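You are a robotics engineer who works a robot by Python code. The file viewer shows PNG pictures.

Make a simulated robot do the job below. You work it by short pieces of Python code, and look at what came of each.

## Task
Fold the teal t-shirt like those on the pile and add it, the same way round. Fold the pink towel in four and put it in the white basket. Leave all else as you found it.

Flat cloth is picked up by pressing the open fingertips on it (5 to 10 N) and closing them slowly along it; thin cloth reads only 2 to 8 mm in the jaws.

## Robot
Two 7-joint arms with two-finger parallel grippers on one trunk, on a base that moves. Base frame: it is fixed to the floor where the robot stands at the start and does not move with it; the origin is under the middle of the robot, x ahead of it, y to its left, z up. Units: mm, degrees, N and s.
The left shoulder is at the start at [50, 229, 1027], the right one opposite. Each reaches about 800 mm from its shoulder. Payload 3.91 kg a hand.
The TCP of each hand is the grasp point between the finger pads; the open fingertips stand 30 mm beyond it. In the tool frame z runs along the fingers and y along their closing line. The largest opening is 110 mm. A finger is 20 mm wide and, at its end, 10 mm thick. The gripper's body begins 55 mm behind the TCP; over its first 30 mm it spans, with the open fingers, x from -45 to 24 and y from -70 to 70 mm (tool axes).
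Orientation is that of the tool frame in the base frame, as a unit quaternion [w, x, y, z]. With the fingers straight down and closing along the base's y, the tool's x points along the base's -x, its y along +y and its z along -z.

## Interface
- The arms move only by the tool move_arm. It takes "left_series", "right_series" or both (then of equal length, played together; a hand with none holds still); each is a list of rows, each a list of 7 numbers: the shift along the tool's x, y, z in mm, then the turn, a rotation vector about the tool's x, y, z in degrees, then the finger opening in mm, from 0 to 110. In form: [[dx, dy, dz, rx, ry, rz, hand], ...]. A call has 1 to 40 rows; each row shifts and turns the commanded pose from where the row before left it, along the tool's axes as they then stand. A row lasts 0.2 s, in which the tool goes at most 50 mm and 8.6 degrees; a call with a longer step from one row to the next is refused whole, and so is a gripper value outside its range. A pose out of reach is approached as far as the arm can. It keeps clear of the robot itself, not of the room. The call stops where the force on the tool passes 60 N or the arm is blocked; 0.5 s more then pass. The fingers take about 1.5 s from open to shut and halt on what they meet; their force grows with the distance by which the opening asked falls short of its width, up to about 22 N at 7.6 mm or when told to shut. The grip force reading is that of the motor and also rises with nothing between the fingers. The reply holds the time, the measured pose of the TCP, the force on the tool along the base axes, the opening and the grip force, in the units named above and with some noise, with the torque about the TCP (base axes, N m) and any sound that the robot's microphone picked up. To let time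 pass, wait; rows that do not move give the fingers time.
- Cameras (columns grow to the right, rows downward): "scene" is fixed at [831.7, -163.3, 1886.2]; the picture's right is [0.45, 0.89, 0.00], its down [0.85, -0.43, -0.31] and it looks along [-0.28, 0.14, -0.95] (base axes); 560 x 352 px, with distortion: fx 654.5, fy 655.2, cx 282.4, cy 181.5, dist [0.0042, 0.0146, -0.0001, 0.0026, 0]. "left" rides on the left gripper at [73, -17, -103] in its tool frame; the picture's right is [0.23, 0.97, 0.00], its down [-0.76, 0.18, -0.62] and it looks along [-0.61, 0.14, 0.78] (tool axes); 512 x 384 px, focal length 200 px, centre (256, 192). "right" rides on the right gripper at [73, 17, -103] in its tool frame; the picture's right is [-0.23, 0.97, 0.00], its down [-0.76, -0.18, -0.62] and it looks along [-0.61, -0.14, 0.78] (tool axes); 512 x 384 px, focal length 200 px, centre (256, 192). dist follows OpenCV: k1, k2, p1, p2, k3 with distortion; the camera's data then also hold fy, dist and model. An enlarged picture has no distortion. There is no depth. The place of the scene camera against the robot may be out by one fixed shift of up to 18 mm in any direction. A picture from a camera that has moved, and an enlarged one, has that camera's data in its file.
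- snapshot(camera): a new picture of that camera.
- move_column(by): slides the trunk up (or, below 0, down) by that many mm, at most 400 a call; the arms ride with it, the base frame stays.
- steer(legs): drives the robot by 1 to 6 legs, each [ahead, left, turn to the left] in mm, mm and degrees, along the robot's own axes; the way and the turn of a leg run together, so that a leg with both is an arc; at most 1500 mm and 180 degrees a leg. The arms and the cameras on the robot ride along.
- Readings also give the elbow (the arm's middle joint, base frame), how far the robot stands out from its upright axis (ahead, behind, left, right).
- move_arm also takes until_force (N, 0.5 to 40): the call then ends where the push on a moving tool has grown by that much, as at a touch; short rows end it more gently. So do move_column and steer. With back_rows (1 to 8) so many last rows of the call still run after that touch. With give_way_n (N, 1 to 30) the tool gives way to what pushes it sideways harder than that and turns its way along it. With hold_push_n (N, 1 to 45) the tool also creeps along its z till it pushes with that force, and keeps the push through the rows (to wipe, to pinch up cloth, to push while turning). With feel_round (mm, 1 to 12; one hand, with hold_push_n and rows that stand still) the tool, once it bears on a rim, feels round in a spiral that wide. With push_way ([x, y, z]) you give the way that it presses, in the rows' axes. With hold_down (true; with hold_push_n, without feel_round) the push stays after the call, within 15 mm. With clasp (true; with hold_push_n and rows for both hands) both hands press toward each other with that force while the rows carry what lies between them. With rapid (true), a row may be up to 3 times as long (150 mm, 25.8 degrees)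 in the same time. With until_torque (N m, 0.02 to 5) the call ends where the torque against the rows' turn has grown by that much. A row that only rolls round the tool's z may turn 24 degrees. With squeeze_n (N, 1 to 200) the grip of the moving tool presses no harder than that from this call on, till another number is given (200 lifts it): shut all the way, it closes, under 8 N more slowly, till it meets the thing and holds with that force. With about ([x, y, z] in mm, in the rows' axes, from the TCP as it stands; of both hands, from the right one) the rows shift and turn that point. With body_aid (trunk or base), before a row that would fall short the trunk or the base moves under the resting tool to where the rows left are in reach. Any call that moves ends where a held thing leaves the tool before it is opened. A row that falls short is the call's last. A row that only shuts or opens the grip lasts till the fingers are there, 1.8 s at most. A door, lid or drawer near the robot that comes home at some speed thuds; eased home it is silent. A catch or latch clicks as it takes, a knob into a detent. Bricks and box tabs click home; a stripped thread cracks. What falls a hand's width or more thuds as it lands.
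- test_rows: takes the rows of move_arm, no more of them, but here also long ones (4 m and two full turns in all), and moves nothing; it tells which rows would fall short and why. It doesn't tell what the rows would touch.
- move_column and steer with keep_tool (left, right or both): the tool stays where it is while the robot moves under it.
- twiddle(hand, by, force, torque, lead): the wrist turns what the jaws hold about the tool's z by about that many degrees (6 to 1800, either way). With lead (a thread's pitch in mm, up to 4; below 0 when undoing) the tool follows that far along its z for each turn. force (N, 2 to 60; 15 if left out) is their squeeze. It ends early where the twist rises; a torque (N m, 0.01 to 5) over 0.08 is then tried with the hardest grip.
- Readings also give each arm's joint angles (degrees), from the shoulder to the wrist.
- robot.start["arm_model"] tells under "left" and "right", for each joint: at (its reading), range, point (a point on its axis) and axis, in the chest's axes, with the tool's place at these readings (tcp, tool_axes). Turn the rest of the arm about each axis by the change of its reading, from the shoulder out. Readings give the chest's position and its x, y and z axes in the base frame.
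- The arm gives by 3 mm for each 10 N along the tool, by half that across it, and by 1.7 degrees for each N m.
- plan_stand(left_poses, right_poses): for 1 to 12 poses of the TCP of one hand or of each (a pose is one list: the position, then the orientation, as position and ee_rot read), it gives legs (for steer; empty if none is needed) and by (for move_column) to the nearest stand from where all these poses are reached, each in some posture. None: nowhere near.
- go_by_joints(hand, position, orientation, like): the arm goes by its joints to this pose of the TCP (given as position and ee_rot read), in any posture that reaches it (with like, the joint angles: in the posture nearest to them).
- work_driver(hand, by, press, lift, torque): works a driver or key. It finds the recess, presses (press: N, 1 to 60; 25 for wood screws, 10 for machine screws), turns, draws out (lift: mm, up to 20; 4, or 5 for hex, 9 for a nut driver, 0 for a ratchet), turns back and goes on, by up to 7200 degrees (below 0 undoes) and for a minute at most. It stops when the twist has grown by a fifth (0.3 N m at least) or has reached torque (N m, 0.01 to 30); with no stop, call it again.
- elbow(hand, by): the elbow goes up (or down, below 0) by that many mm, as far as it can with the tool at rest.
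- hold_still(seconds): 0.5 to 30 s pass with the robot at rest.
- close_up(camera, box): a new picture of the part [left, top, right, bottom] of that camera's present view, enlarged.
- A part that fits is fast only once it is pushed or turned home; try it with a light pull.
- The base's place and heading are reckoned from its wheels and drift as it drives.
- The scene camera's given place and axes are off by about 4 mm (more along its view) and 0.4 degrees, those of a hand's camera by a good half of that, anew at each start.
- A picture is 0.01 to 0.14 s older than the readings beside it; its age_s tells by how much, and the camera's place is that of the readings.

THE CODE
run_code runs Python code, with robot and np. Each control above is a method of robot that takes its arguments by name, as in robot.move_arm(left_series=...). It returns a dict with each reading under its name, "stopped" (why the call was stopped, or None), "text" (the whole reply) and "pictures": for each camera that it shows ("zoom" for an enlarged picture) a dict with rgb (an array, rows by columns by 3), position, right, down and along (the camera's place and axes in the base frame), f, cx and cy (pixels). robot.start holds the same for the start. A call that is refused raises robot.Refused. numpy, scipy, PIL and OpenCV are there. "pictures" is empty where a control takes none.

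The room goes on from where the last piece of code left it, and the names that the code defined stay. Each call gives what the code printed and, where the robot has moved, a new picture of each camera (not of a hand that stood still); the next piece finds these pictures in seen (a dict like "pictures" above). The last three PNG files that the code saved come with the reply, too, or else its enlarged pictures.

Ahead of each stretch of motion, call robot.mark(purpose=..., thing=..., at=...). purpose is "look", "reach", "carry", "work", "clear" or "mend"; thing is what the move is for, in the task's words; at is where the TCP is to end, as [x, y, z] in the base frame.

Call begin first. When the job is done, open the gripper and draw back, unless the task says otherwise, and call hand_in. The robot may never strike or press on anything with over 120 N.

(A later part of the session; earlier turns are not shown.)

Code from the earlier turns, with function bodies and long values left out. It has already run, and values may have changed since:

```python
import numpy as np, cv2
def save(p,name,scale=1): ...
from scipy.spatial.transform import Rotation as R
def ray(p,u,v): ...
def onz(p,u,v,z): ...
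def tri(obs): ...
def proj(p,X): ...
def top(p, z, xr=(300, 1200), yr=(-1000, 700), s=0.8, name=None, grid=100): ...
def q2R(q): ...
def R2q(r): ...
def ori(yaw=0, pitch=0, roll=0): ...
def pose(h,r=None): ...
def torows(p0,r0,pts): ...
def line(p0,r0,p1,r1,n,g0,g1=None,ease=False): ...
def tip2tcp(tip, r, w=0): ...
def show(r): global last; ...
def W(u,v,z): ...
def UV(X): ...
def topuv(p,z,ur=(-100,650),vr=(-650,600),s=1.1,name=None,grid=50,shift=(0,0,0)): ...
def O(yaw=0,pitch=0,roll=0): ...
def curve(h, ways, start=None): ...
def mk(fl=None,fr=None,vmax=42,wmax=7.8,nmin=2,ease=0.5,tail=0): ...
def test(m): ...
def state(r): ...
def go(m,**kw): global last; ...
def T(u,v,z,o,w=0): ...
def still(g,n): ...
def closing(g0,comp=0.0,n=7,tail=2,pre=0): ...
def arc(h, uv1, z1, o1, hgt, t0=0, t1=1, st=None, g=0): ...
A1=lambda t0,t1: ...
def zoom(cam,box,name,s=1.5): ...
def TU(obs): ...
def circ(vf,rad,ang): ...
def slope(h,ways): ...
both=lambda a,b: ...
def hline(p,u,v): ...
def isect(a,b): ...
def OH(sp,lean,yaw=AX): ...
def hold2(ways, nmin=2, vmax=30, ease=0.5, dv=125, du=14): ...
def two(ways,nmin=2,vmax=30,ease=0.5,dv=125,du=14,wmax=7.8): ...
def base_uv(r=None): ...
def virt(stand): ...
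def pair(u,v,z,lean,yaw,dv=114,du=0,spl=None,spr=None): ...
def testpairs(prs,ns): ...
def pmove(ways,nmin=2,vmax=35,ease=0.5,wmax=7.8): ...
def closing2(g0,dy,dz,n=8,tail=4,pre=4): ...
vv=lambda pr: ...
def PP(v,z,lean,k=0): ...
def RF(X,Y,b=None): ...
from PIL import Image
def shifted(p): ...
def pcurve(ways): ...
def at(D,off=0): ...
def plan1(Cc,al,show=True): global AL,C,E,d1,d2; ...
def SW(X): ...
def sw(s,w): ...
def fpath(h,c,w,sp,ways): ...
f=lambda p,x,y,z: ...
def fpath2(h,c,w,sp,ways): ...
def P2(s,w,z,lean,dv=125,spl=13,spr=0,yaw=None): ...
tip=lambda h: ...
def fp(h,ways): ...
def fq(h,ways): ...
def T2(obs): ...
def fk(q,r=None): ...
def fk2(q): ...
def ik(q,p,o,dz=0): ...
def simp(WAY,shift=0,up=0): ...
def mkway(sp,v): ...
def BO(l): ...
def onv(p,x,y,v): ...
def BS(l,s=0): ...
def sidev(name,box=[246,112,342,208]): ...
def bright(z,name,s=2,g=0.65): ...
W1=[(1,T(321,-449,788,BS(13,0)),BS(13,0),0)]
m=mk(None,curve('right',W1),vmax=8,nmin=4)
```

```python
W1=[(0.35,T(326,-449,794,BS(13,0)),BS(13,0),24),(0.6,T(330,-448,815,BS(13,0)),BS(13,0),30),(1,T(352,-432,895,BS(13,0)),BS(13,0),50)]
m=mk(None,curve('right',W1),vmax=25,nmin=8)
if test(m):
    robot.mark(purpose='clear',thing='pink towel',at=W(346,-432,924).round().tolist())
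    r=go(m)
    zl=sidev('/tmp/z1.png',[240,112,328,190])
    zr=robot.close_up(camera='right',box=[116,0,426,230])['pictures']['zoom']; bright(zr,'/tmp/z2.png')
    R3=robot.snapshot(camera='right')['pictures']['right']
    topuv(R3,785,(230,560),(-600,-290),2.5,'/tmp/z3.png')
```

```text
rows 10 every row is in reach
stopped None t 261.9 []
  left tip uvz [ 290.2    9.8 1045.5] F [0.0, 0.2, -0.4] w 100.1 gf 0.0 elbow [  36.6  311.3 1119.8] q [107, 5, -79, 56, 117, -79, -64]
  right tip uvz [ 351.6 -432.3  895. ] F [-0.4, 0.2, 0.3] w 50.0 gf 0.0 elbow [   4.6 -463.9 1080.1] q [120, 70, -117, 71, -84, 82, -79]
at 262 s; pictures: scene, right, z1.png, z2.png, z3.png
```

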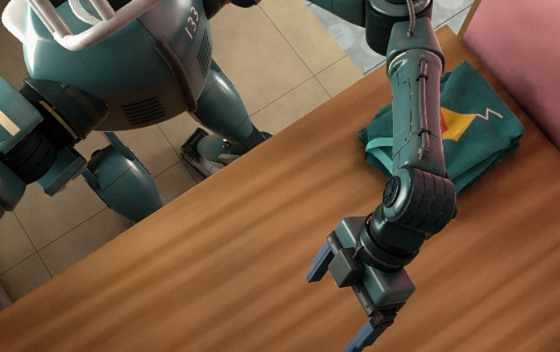

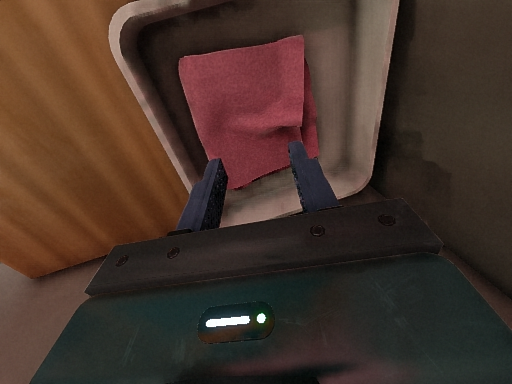

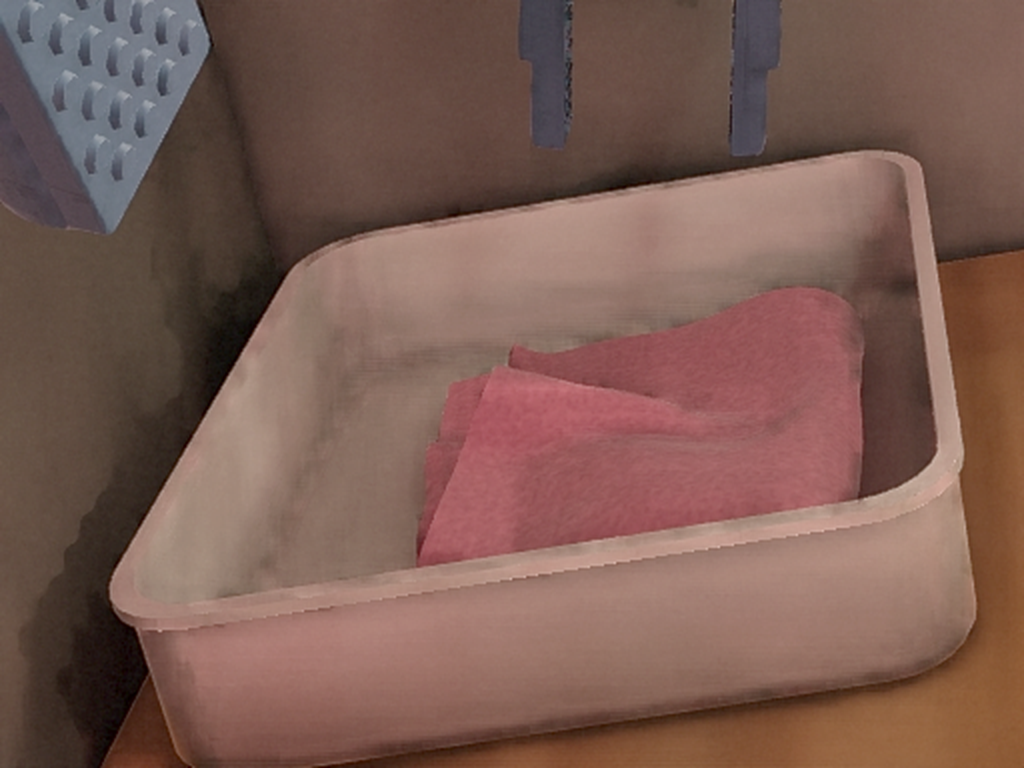

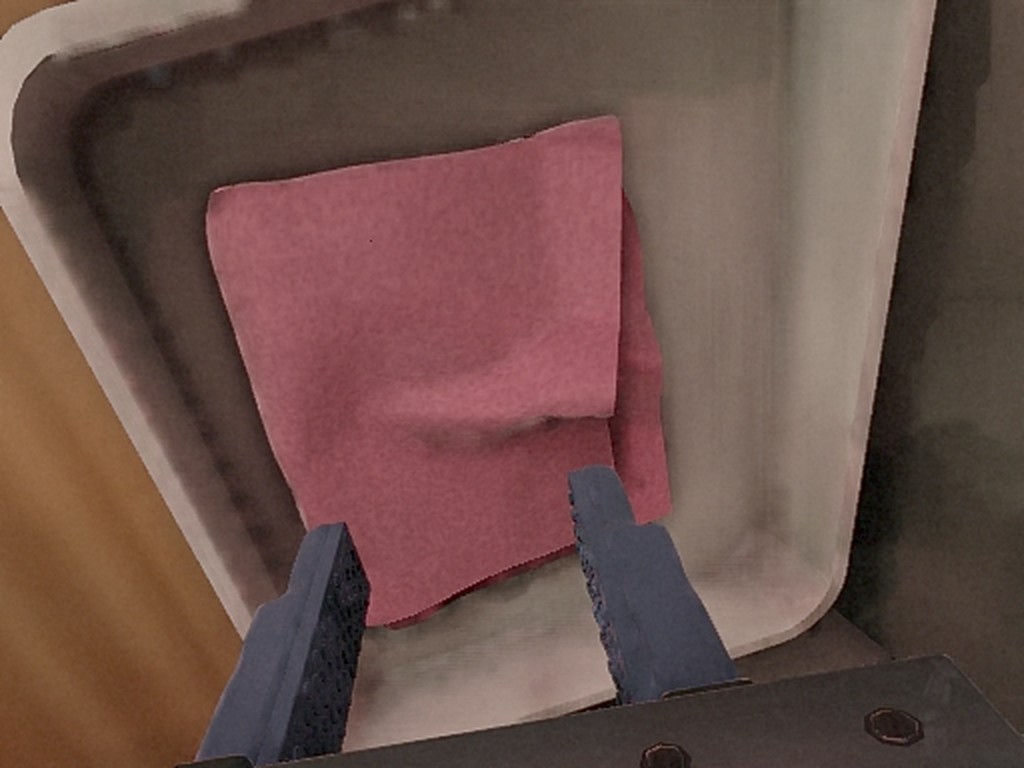

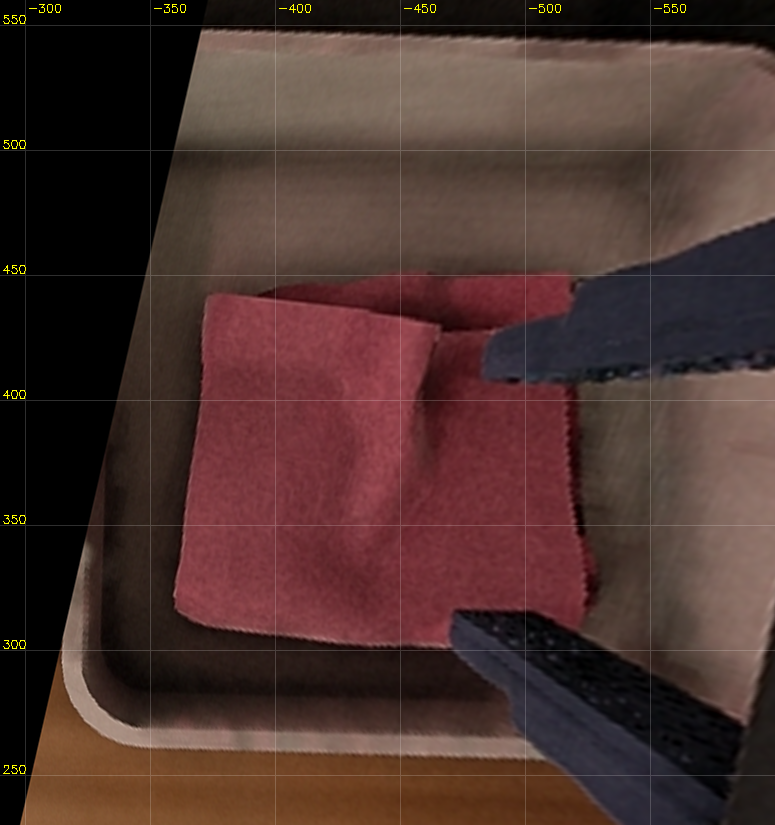

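```python
h_,w_=zl['rgb'].shape[:2]; print(h_,w_,zr['rgb'].shape)
fl_=lambda x,y:(zl,w_-x/2,h_-y/2)
print('ridge apex',TU([fl_(495,367),(zr,612/2,416/2)]))
print('layer3 right corner',TU([fl_(452,385),(zr,670/2,513/2)]))
print('ridge foot',TU([fl_(700,415),(zr,440/2,420/2)]))
print('layer3 kink',TU([fl_(427,443),(zr,660/2,355/2)]))
for z in (785,795): print(z,[UV(onz(zr,x/2,y/2,z)).tolist() for x,y in [(615,117),(215,190),(385,627),(670,513),(610,465)]])
z2=robot.close_up(camera='right',box=[250,20,340,170])['pictures']['zoom']; bright(z2,'/tmp/z2.png',2.2,0.55)
z3=robot.close_up(camera='left',box=[270,128,310,162])['pictures']['zoom']; z3r=dict(z3); z3r['rgb']=np.asarray(z3['rgb'])[::-1,::-1]; bright(z3r,'/tmp/z3.png',2,0.55)
```

```text
384 512 (384, 512, 3)
ridge apex (array([ 420.9, -450.7,  820.9]), [4.0, 4.0])
layer3 right corner (array([ 455.9, -520.4,  783. ]), [3.4, 3.4])
ridge foot (array([ 361.2, -441.9,  796. ]), [1.6, 1.6])
layer3 kink (array([ 448.2, -443.8,  800.9]), [3.8, 3.8])
785 [[441.9, -373.5, 785.0], [318.6, -359.8, 785.0], [315.2, -526.1, 785.0], [451.2, -518.4, 785.0], [426.7, -486.4, 785.0]]
795 [[437.7, -372.9, 795.0], [319.5, -359.8, 795.0], [316.2, -519.3, 795.0], [446.6, -511.9, 795.0], [423.1, -481.2, 795.0]]
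at 262 s; pictures: z2.png, z3.png
```

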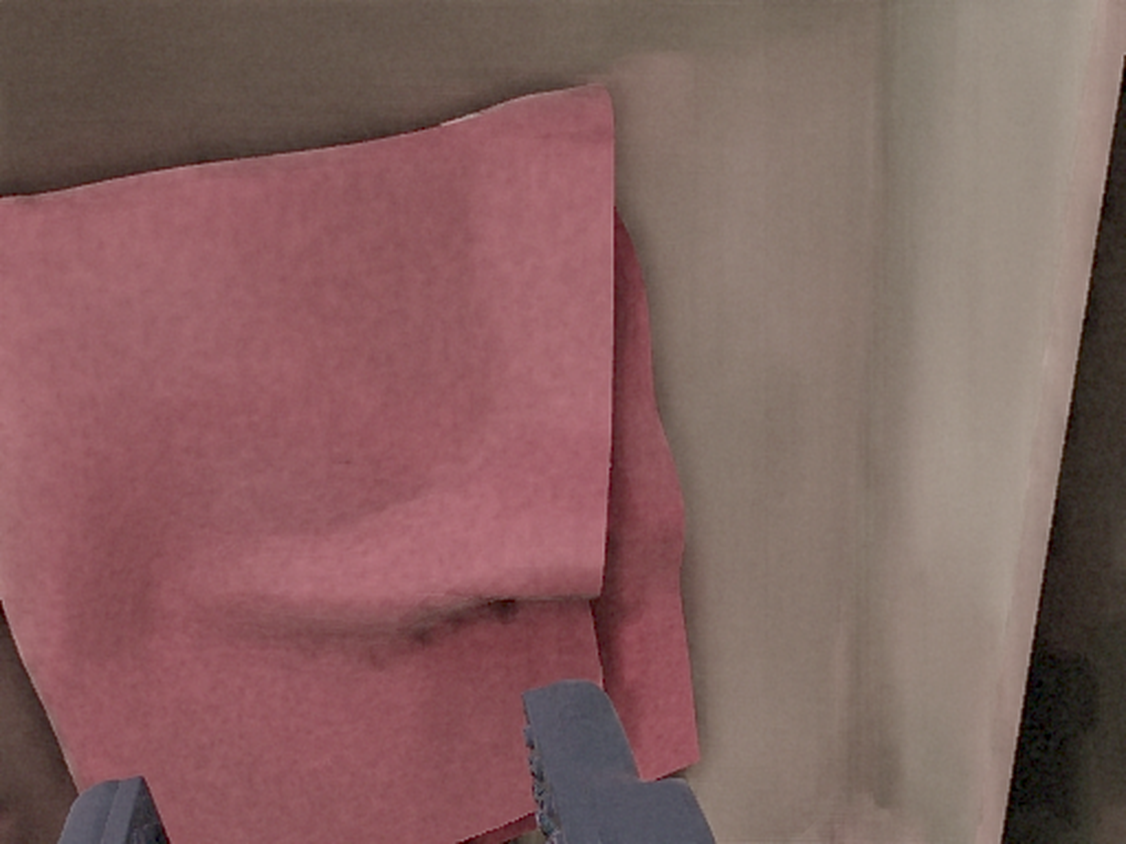

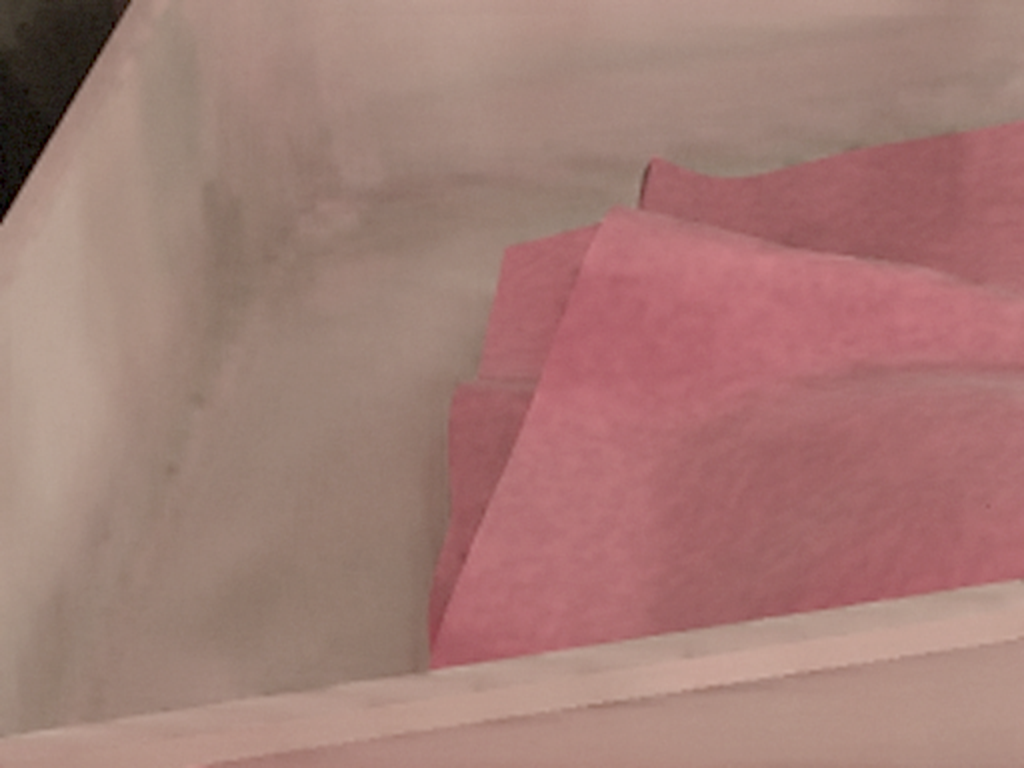

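```python
oS=O(-181,-15,0)
from scipy.spatial.transform import Slerp
oh=Slerp([0,1],R.concatenate([pose('right')[1],oS]))(0.6)
m=mk(None,curve('right',[(0.6,T(388,-443,880,oh),oh,58),(1,T(405,-450,836,oS),oS,62)]),vmax=25,wmax=8.3,nmin=8,ease=0.25)
if test(m):
    robot.mark(purpose='mend',thing='pink towel',at=T(408,-450,787,oS).round().tolist())
    r=go(m)
    zl=sidev('/tmp/z1.png',[240,112,328,190])
    zr=robot.close_up(camera='right',box=[106,20,406,245])['pictures']['zoom']; bright(zr,'/tmp/z2.png')
    R3=robot.snapshot(camera='right')['pictures']['right']
    topuv(R3,788,(230,560),(-600,-290),2.5,'/tmp/z3.png')
```

```text
rows 13 every row is in reach
stopped None t 265.2 []
  left tip uvz [ 290.3    9.8 1045.5] F [0.4, 0.4, -0.3] w 100.1 gf 0.0 elbow [  36.4  310.4 1119.8] q [107, 5, -79, 56, 117, -79, -64]
  right tip uvz [ 405.6 -450.3  837.8] F [0.1, 0.1, 0.2] w 62.3 gf 0.2 elbow [  50.  -431.3 1069.2] q [108, 61, -119, 53, -76, 71, 1]
at 265 s; pictures: scene, right, z1.png, z2.png, z3.png
```

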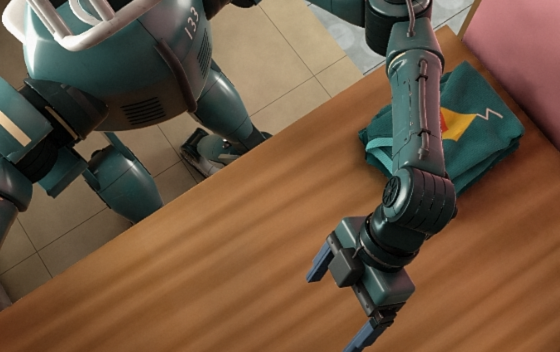

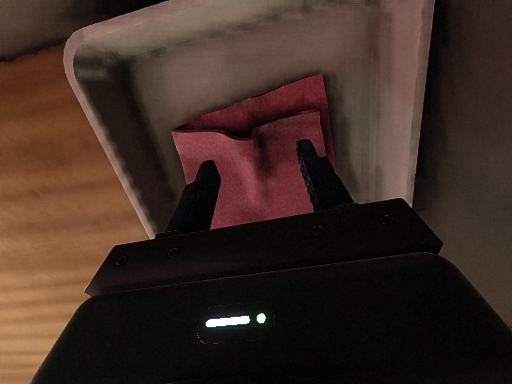

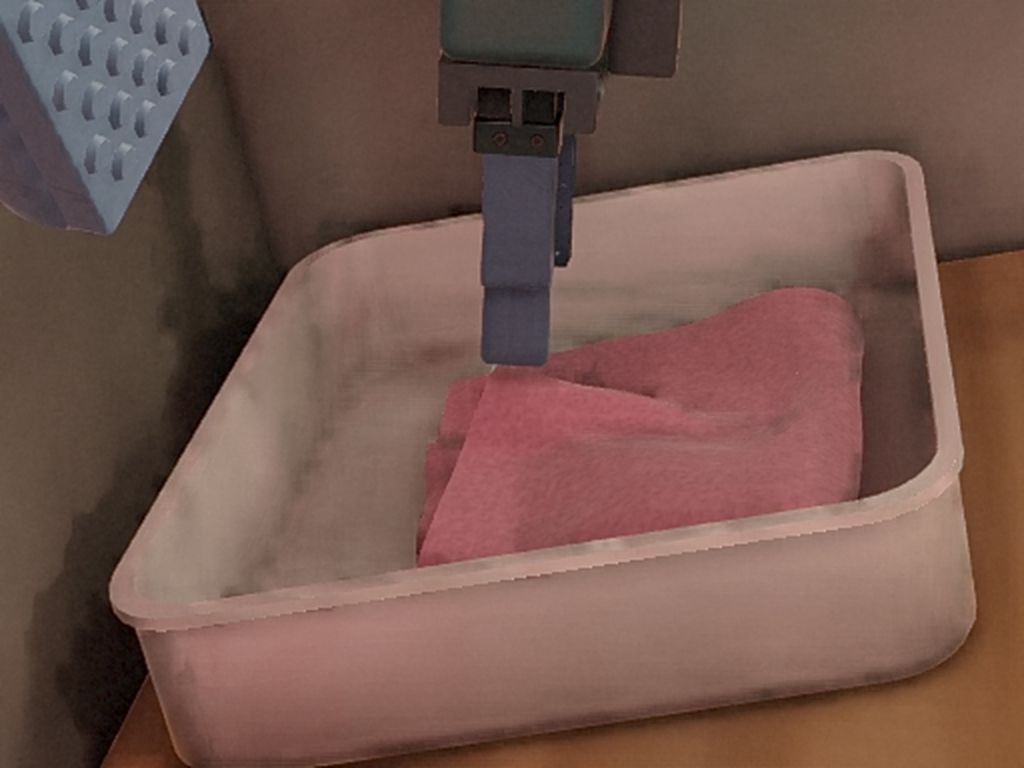

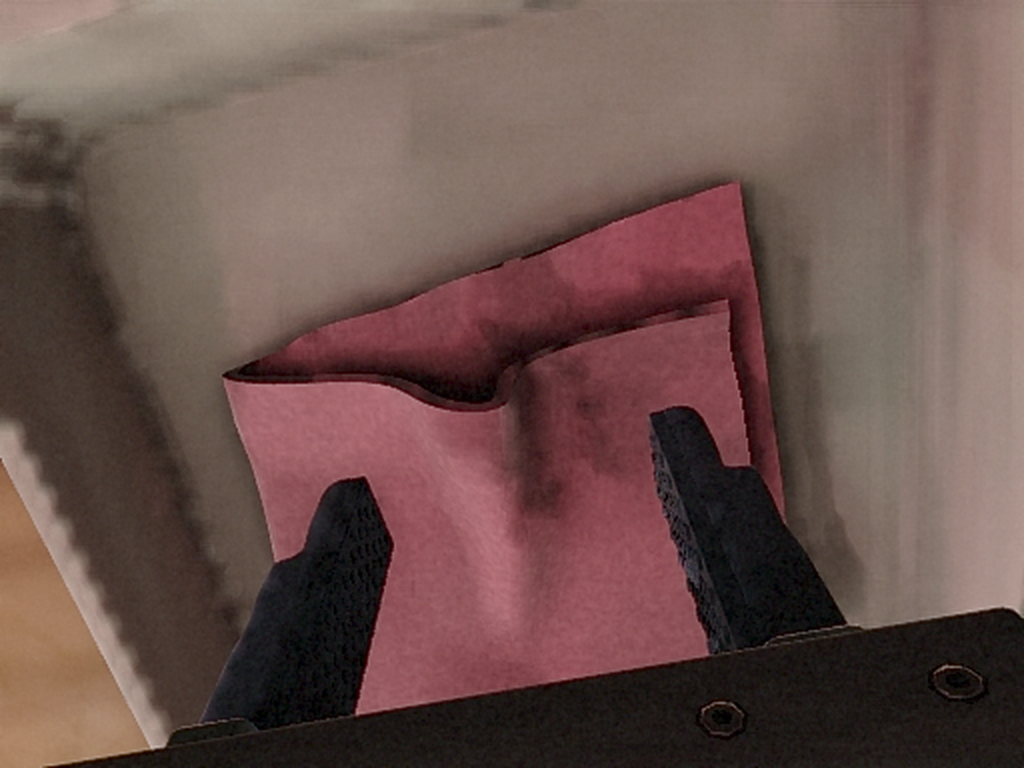

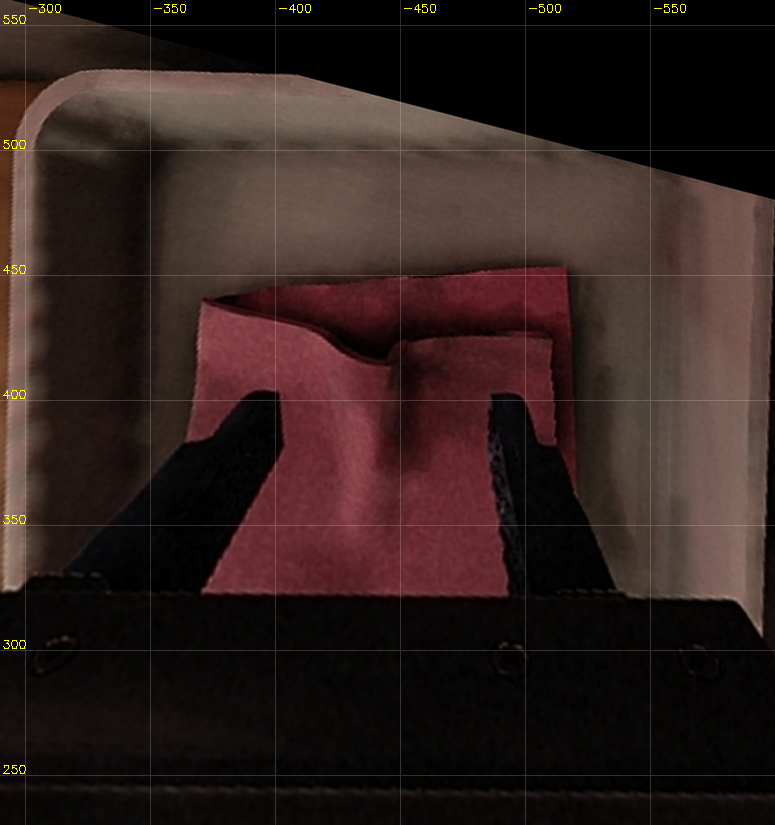

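```python
m=mk(None,curve('right',[(1,T(406,-445,797,oS),oS,62)]),vmax=16,nmin=3)
r=go(m)
rows=still(62,5)+[[0,0,0,0,0,0,g] for g in (66,70,75,80,85)]+still(85,2)
r=go(dict(right_series=rows),hold_push_n=4)
zl=sidev('/tmp/z1.png',[240,112,328,190])
zr=robot.close_up(camera='right',box=[106,20,406,245])['pictures']['zoom']; bright(zr,'/tmp/z2.png')
```

```text
stopped None t 266.5 []
  left tip uvz [ 290.3    9.8 1045.5] F [0.2, 0.2, -0.3] w 100.1 gf 0.1 elbow [  36.4  310.4 1119.8] q [107, 5, -79, 56, 117, -79, -64]
  right tip uvz [ 405.1 -444.2  800.1] F [-0.3, -0.2, 0.8] w 62.3 gf 0.0 elbow [  50.5 -432.6 1056.1] q [104, 62, -118, 54, -76, 66, 2]
stopped None t 269.9 []
  left tip uvz [ 290.2    9.8 1045.5] F [0.6, 0.3, -0.3] w 100.1 gf 0.1 elbow [  36.4  310.4 1119.8] q [107, 5, -79, 56, 117, -79, -64]
  right tip uvz [ 408.7 -444.4  789.9] F [-0.3, -0.1, 1.5] w 85.0 gf 0.0 elbow [  55.5 -428.5 1051. ] q [102, 61, -118, 53, -75, 64, 2]
at 270 s; pictures: scene, right, z1.png, z2.png
```

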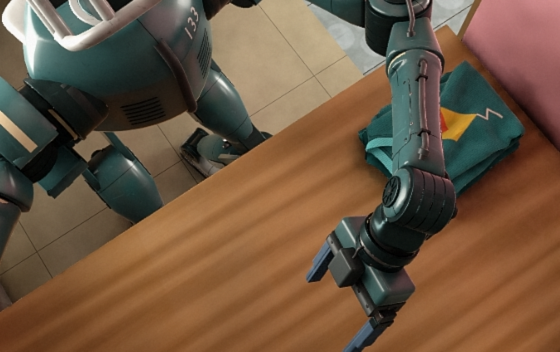

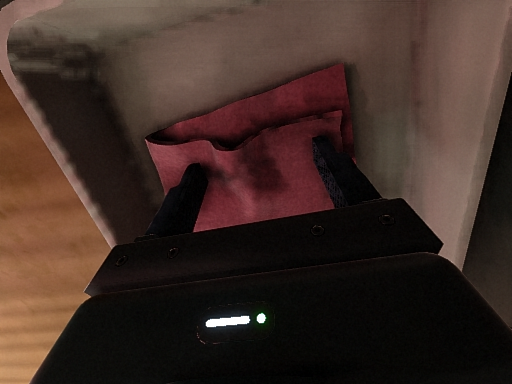

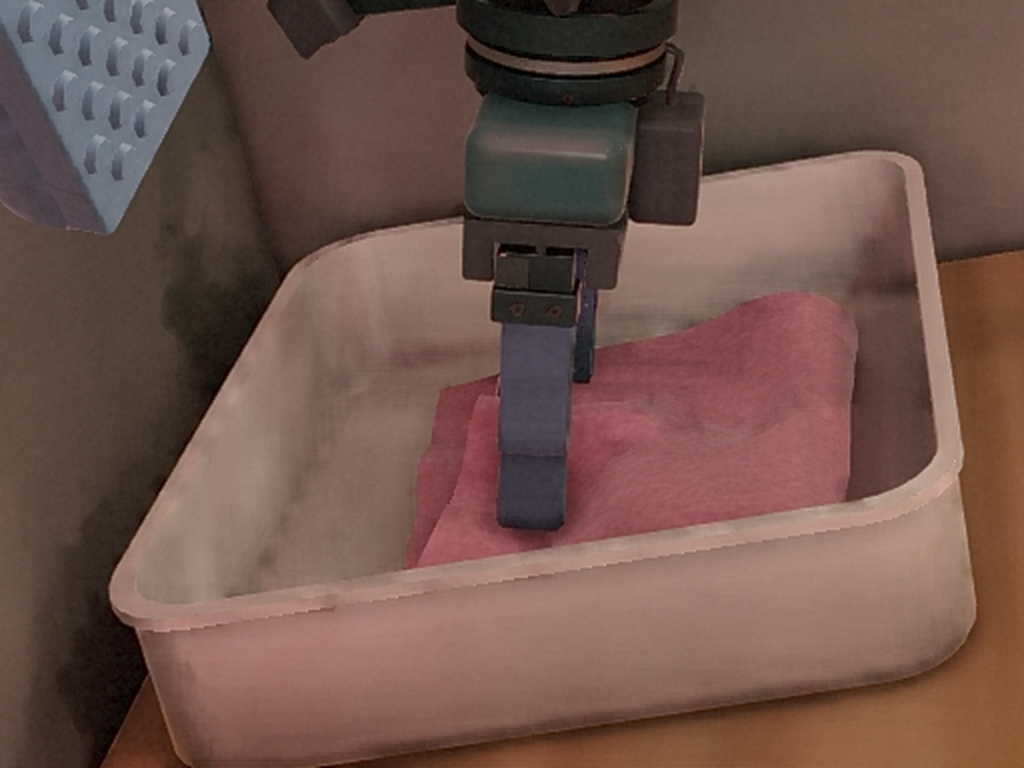

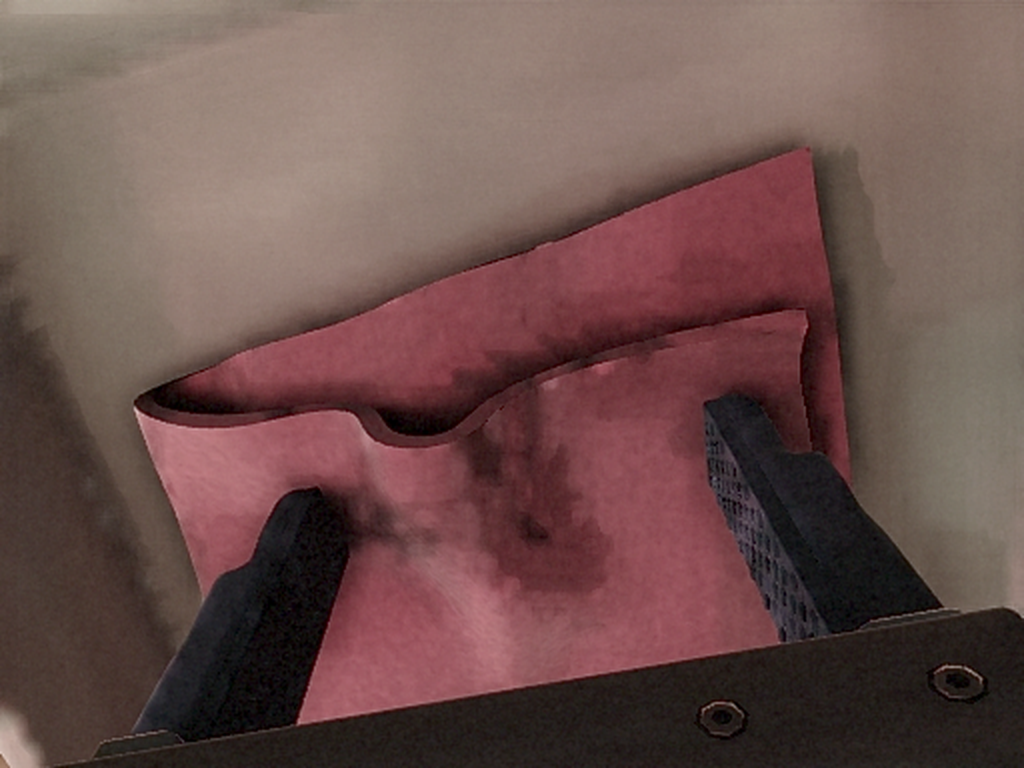

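```python
rows=still(85,8)+[[0,0,0,0,0,0,g] for g in (89,94,99)]+still(99,2)
r=go(dict(right_series=rows),hold_push_n=6)
zl=sidev('/tmp/z1.png',[240,112,328,190])
zr=robot.close_up(camera='right',box=[106,20,406,245])['pictures']['zoom']; bright(zr,'/tmp/z2.png')
```

```text
stopped None t 273.1 []
  left tip uvz [ 289.8   10.  1045.6] F [0.3, 0.2, -0.1] w 100.1 gf 0.0 elbow [  36.4  310.4 1119.8] q [107, 5, -79, 56, 117, -79, -64]
  right tip uvz [ 410.3 -444.1  783.6] F [0.1, -0.6, 5.1] w 98.3 gf 0.1 elbow [  58.1 -425.7 1048. ] q [100, 60, -118, 52, -74, 64, 2]
at 273 s; pictures: scene, right, z1.png, z2.png
```

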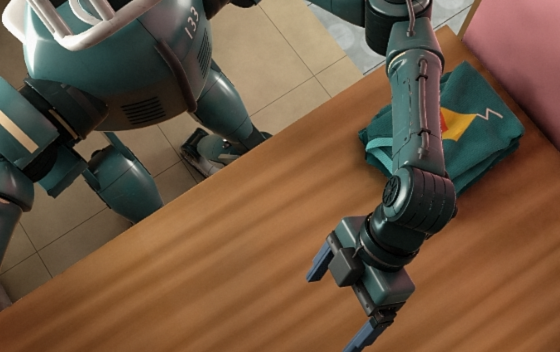

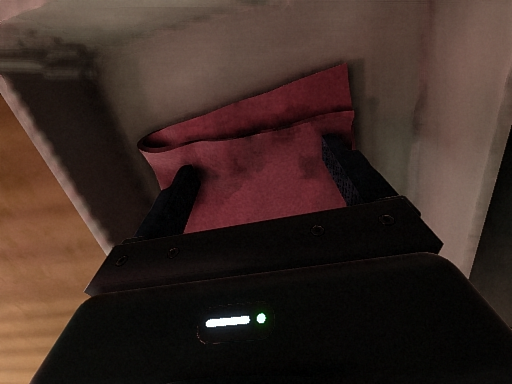

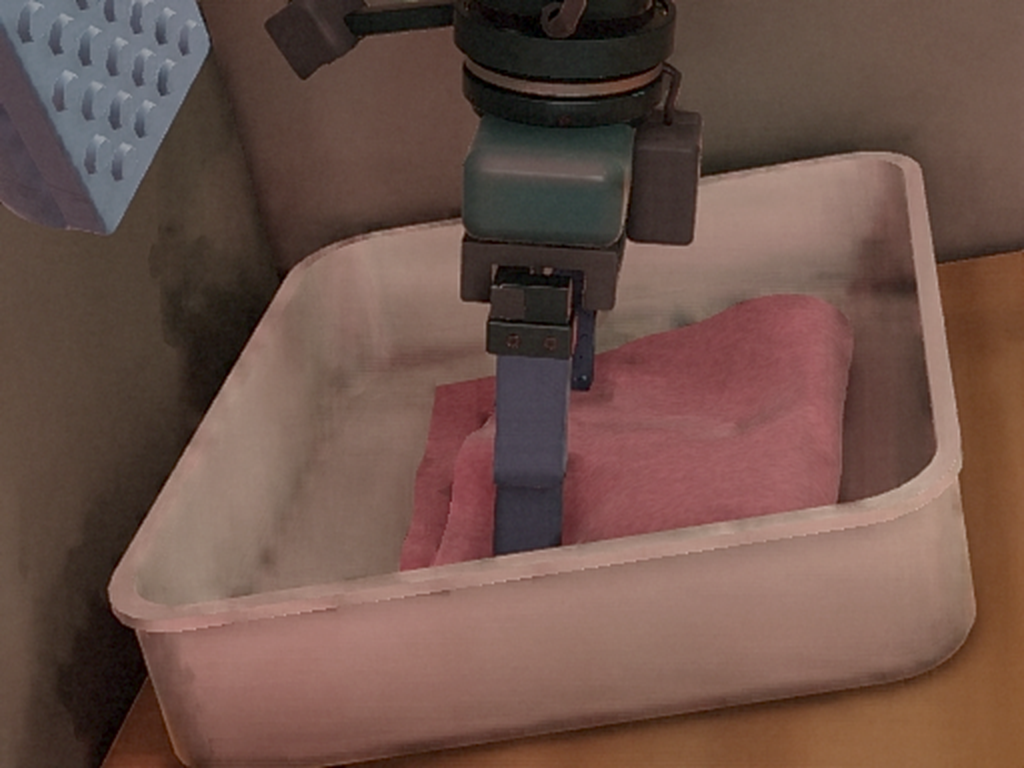

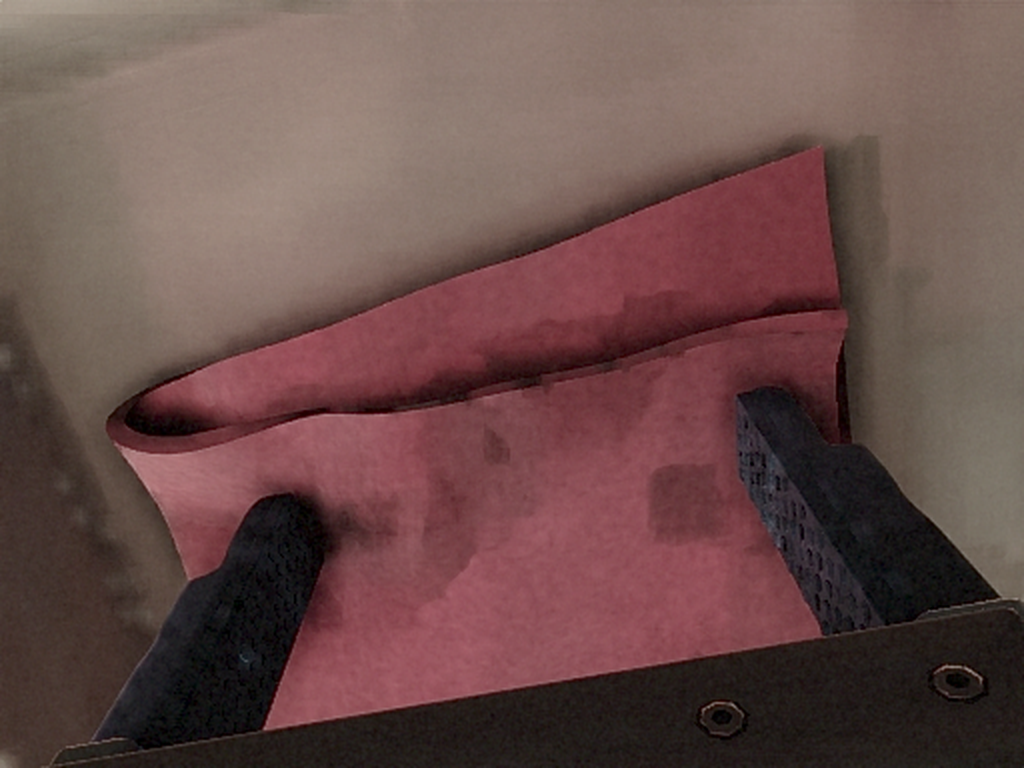

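```python
oE=O(-170,-12,0)
m=mk(None,curve('right',[(0.18,T(407,-444,803,oS),oS,98),(0.5,T(404,-428,868,oS),oS,98),(1,T(410,-285,905,oE),oE,100)]),vmax=36,nmin=9)
if test(m):
    robot.mark(purpose='clear',thing='pink towel',at=W(230,-230,1000).round().tolist())
    r=go(m)
    R4=robot.snapshot(camera='right')['pictures']['right']
    x,y,_=proj(R4,W(385,-445,785)); print(x,y)
    zr=robot.close_up(camera='right',box=[int(x)-110,max(0,int(y)-85),min(512,int(x)+110),int(y)+80])['pictures']['zoom']; bright(zr,'/tmp/z2.png')
    topuv(R4,788,(230,560),(-600,-290),2.5,'/tmp/z3.png')
    zl=sidev('/tmp/z1.png',[240,112,328,190])
```

```text
rows 10 every row is in reach
stopped None t 275.6 []
  left tip uvz [ 290.2    9.5 1045.4] F [0.2, 0.4, -0.1] w 100.1 gf 0.0 elbow [  36.4  310.4 1119.8] q [107, 5, -79, 56, 117, -79, -64]
  right tip uvz [ 410.3 -285.5  905.2] F [0.1, 0.5, 0.3] w 98.6 gf 0.1 elbow [  80.1 -386.7 1105.1] q [114, 50, -114, 63, -76, 80, 12]
384.68609329131317 145.60879748967585
at 276 s; pictures: scene, right, z2.png, z3.png, z1.png
```

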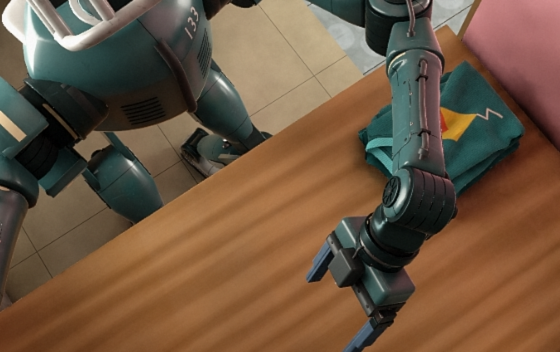

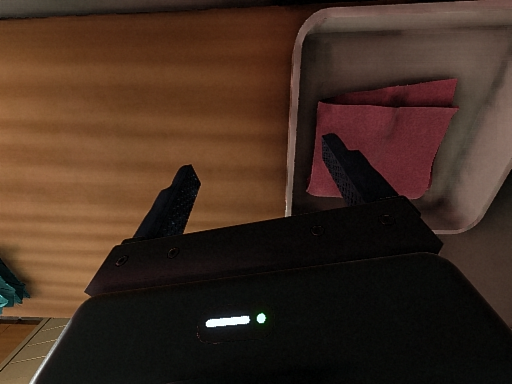

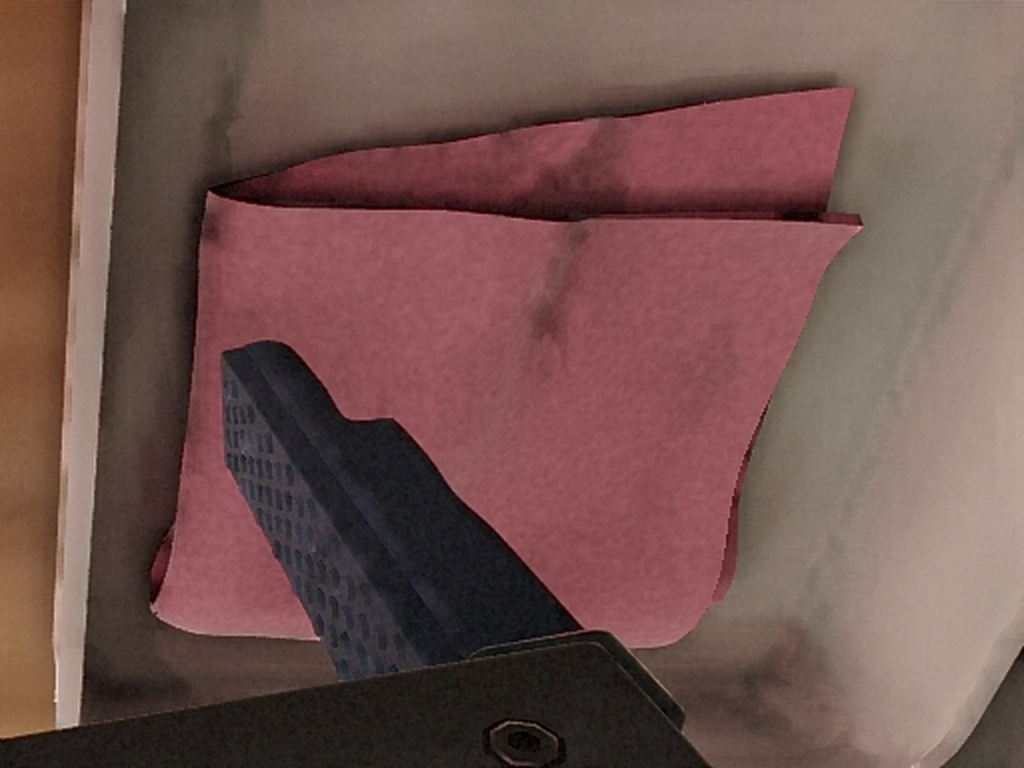

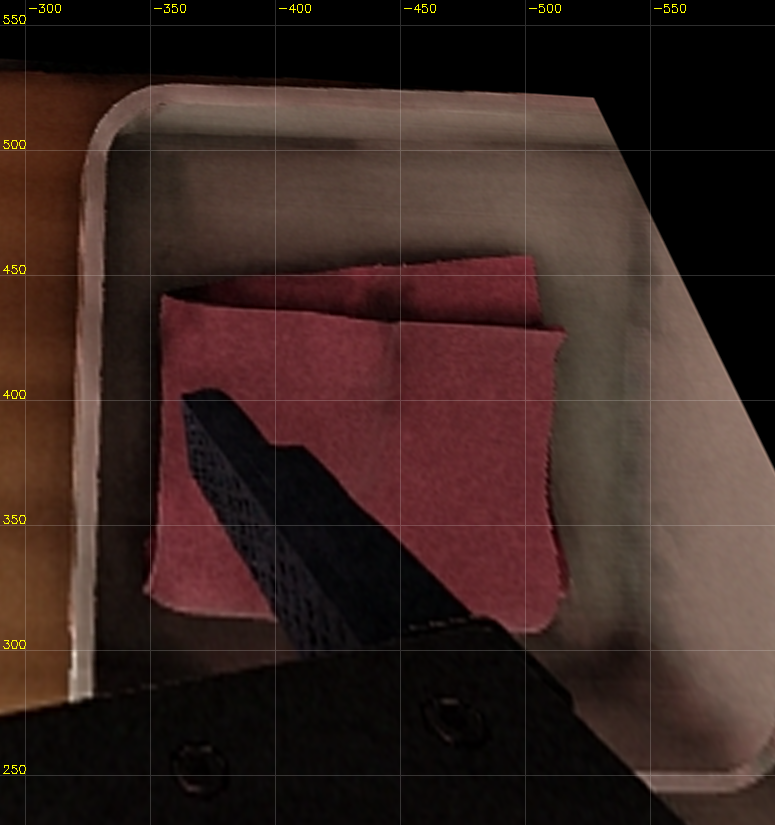

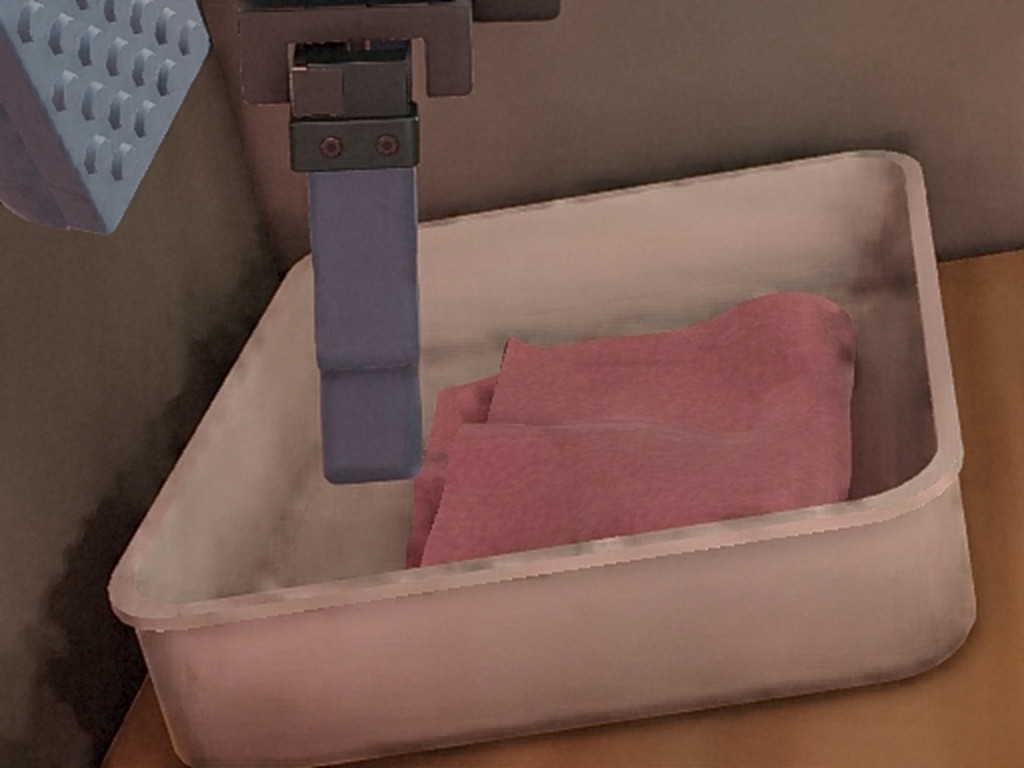

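```python
z3=robot.close_up(camera='left',box=[258,128,306,164])['pictures']['zoom']; z3r=dict(z3); z3r['rgb']=np.asarray(z3['rgb'])[::-1,::-1]; bright(z3r,'/tmp/z3.png',2,0.55)
print('L4 right corner',TU([fl_(508,340),(zr,861/2,222/2)]))
print('L3 right corner',TU([fl_(438,391),(zr,853/2,88/2)]))
print('step',TU([fl_(462,424),(zr,565/2,221/2)]))
print('L4 left part',TU([fl_(424,563),(zr,260/2,205/2)]))
print('A right end',TU([fl_(800,294),(zr,705/2,615/2)]))
x,y,_=proj(R4,W(400,-356,780))
z4=robot.close_up(camera='right',box=[int(x)-35,int(y)-45,int(x)+45,int(y)+70])['pictures']['zoom']; bright(z4,'/tmp/z2.png',2.2,0.45)
x,y,_=proj(R4,W(448,-435,780))
z5=robot.close_up(camera='right',box=[int(x)-80,int(y)-30,int(x)+85,int(y)+35])['pictures']['zoom']; bright(z5,'/tmp/z1.png',2.4,0.45)
```

```text
L4 right corner (array([ 429.3, -499.7,  807.9]), [0.0, 0.0])
L3 right corner (array([ 457.7, -498.1,  794. ]), [0.8, 0.8])
step (array([ 433.9, -429.4,  814.6]), [0.6, 0.6])
L4 left part (array([ 439. , -364.1,  805.1]), [0.4, 0.4])
A right end (array([ 323.5, -503.1,  802.9]), [1.5, 1.5])
at 276 s; pictures: z3.png, z2.png, z1.png
```

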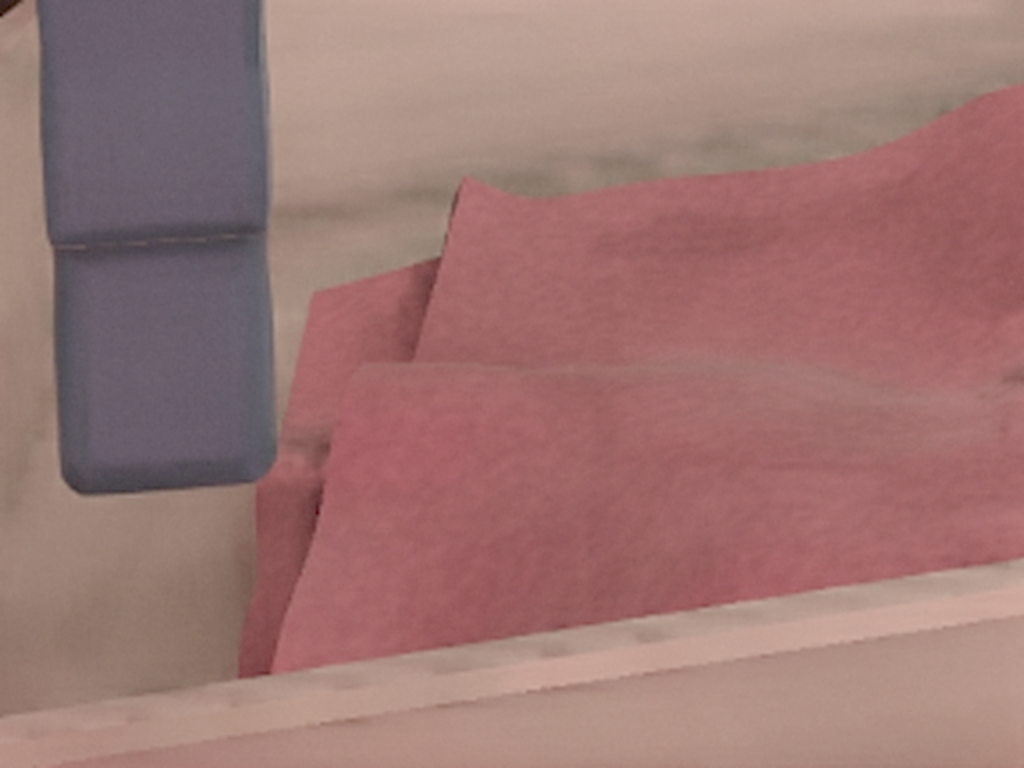

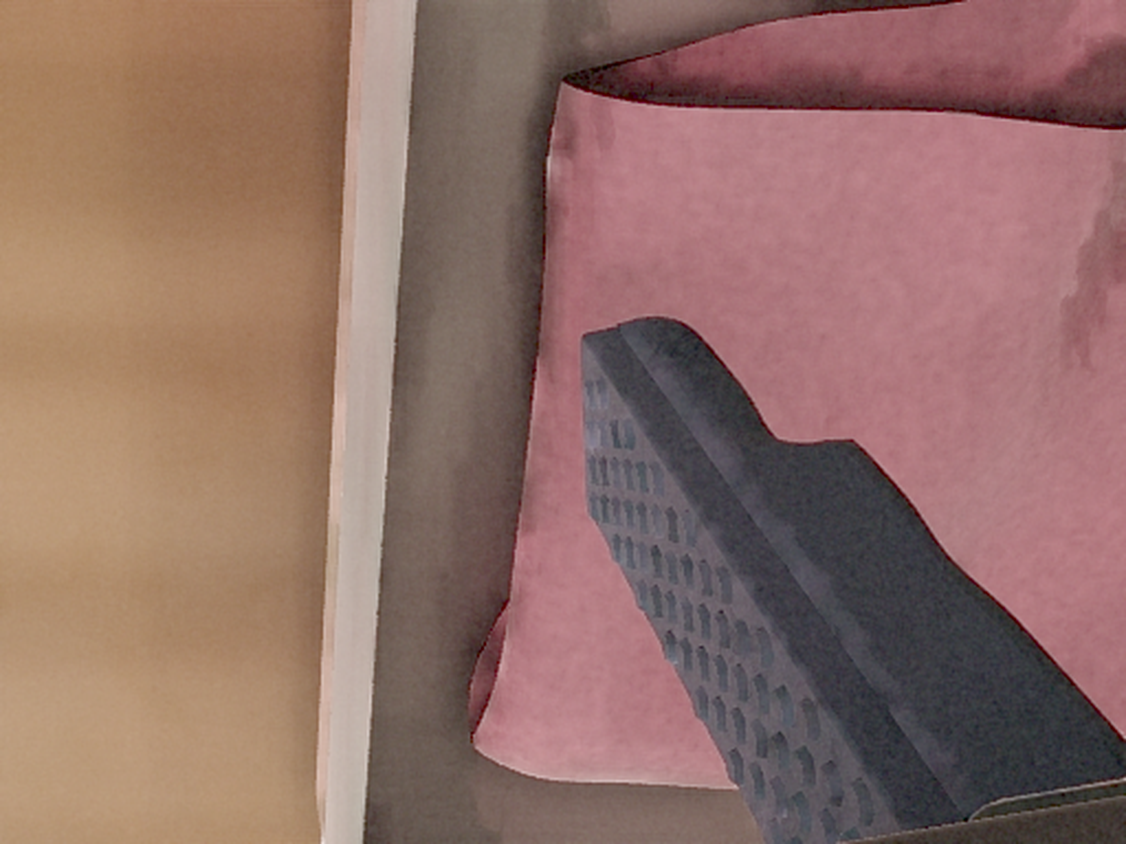

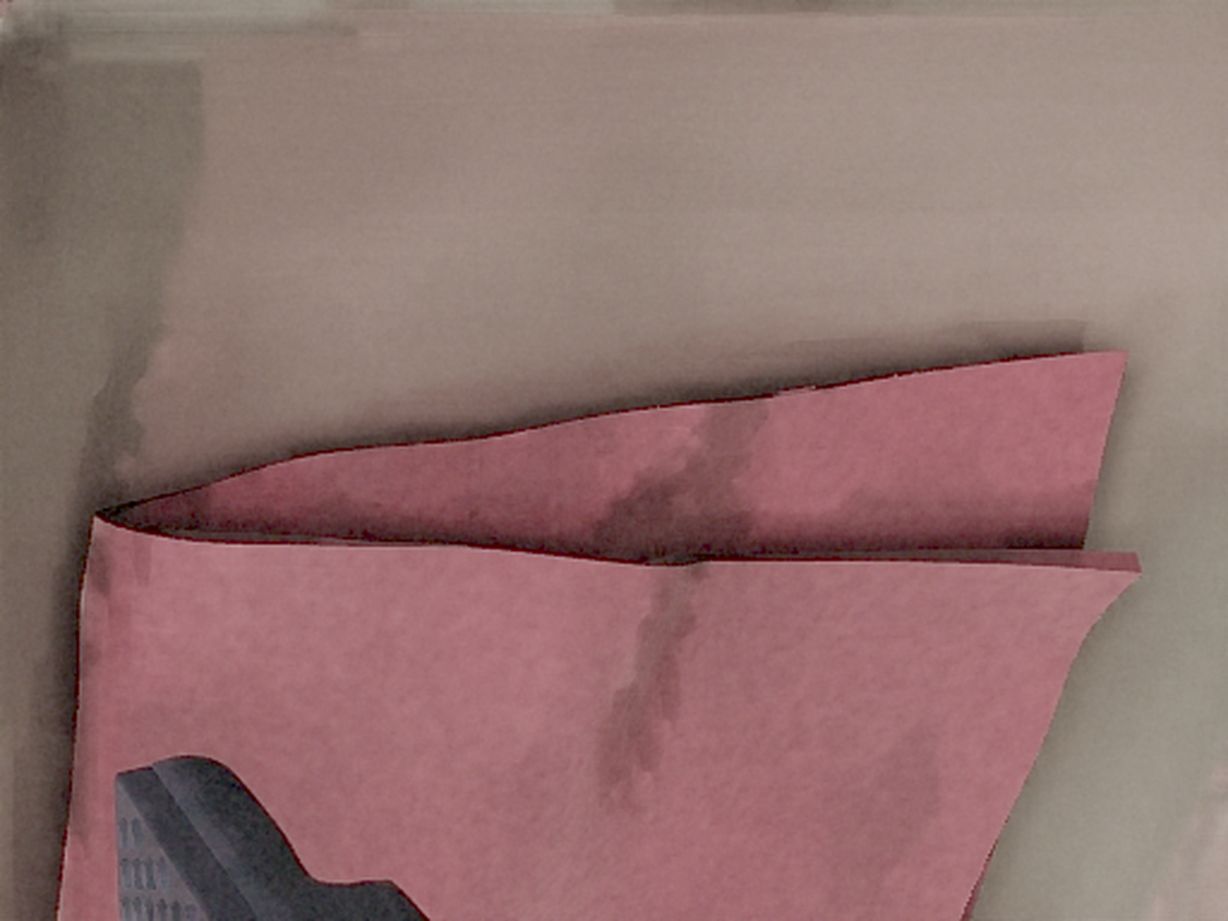

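```python
zrP=zr; R4P=R4
oE2=O(-158,-10,0)
m=mk(None,curve('right',[(1,T(345,-250,935,oE2),oE2,100)]),vmax=30,nmin=4)
if test(m):
    r=go(m)
    R5=robot.snapshot(camera='right')['pictures']['right']
    x,y,_=proj(R5,W(385,-435,785)); print(x,y)
    zr=robot.close_up(camera='right',box=[int(x)-100,max(0,int(y)-75),min(512,int(x)+100),int(y)+75])['pictures']['zoom']; bright(zr,'/tmp/z2.png',2,0.55)
    zl=sidev('/tmp/z1.png',[240,112,328,190])
```

```text
rows 4 every row is in reach
stopped None t 276.8 []
  left tip uvz [ 290.2    9.8 1045.3] F [0.0, 0.4, 0.0] w 100.1 gf 0.0 elbow [  36.4  310.4 1119.8] q [107, 5, -79, 56, 117, -79, -64]
  right tip uvz [ 345.6 -250.2  936.9] F [-0.4, 0.1, 0.0] w 98.6 gf 0.0 elbow [  53.  -414.5 1115.9] q [120, 56, -112, 81, -76, 86, 12]
398.89777164431246 115.94393638376746
at 277 s; pictures: scene, right, z2.png, z1.png
```

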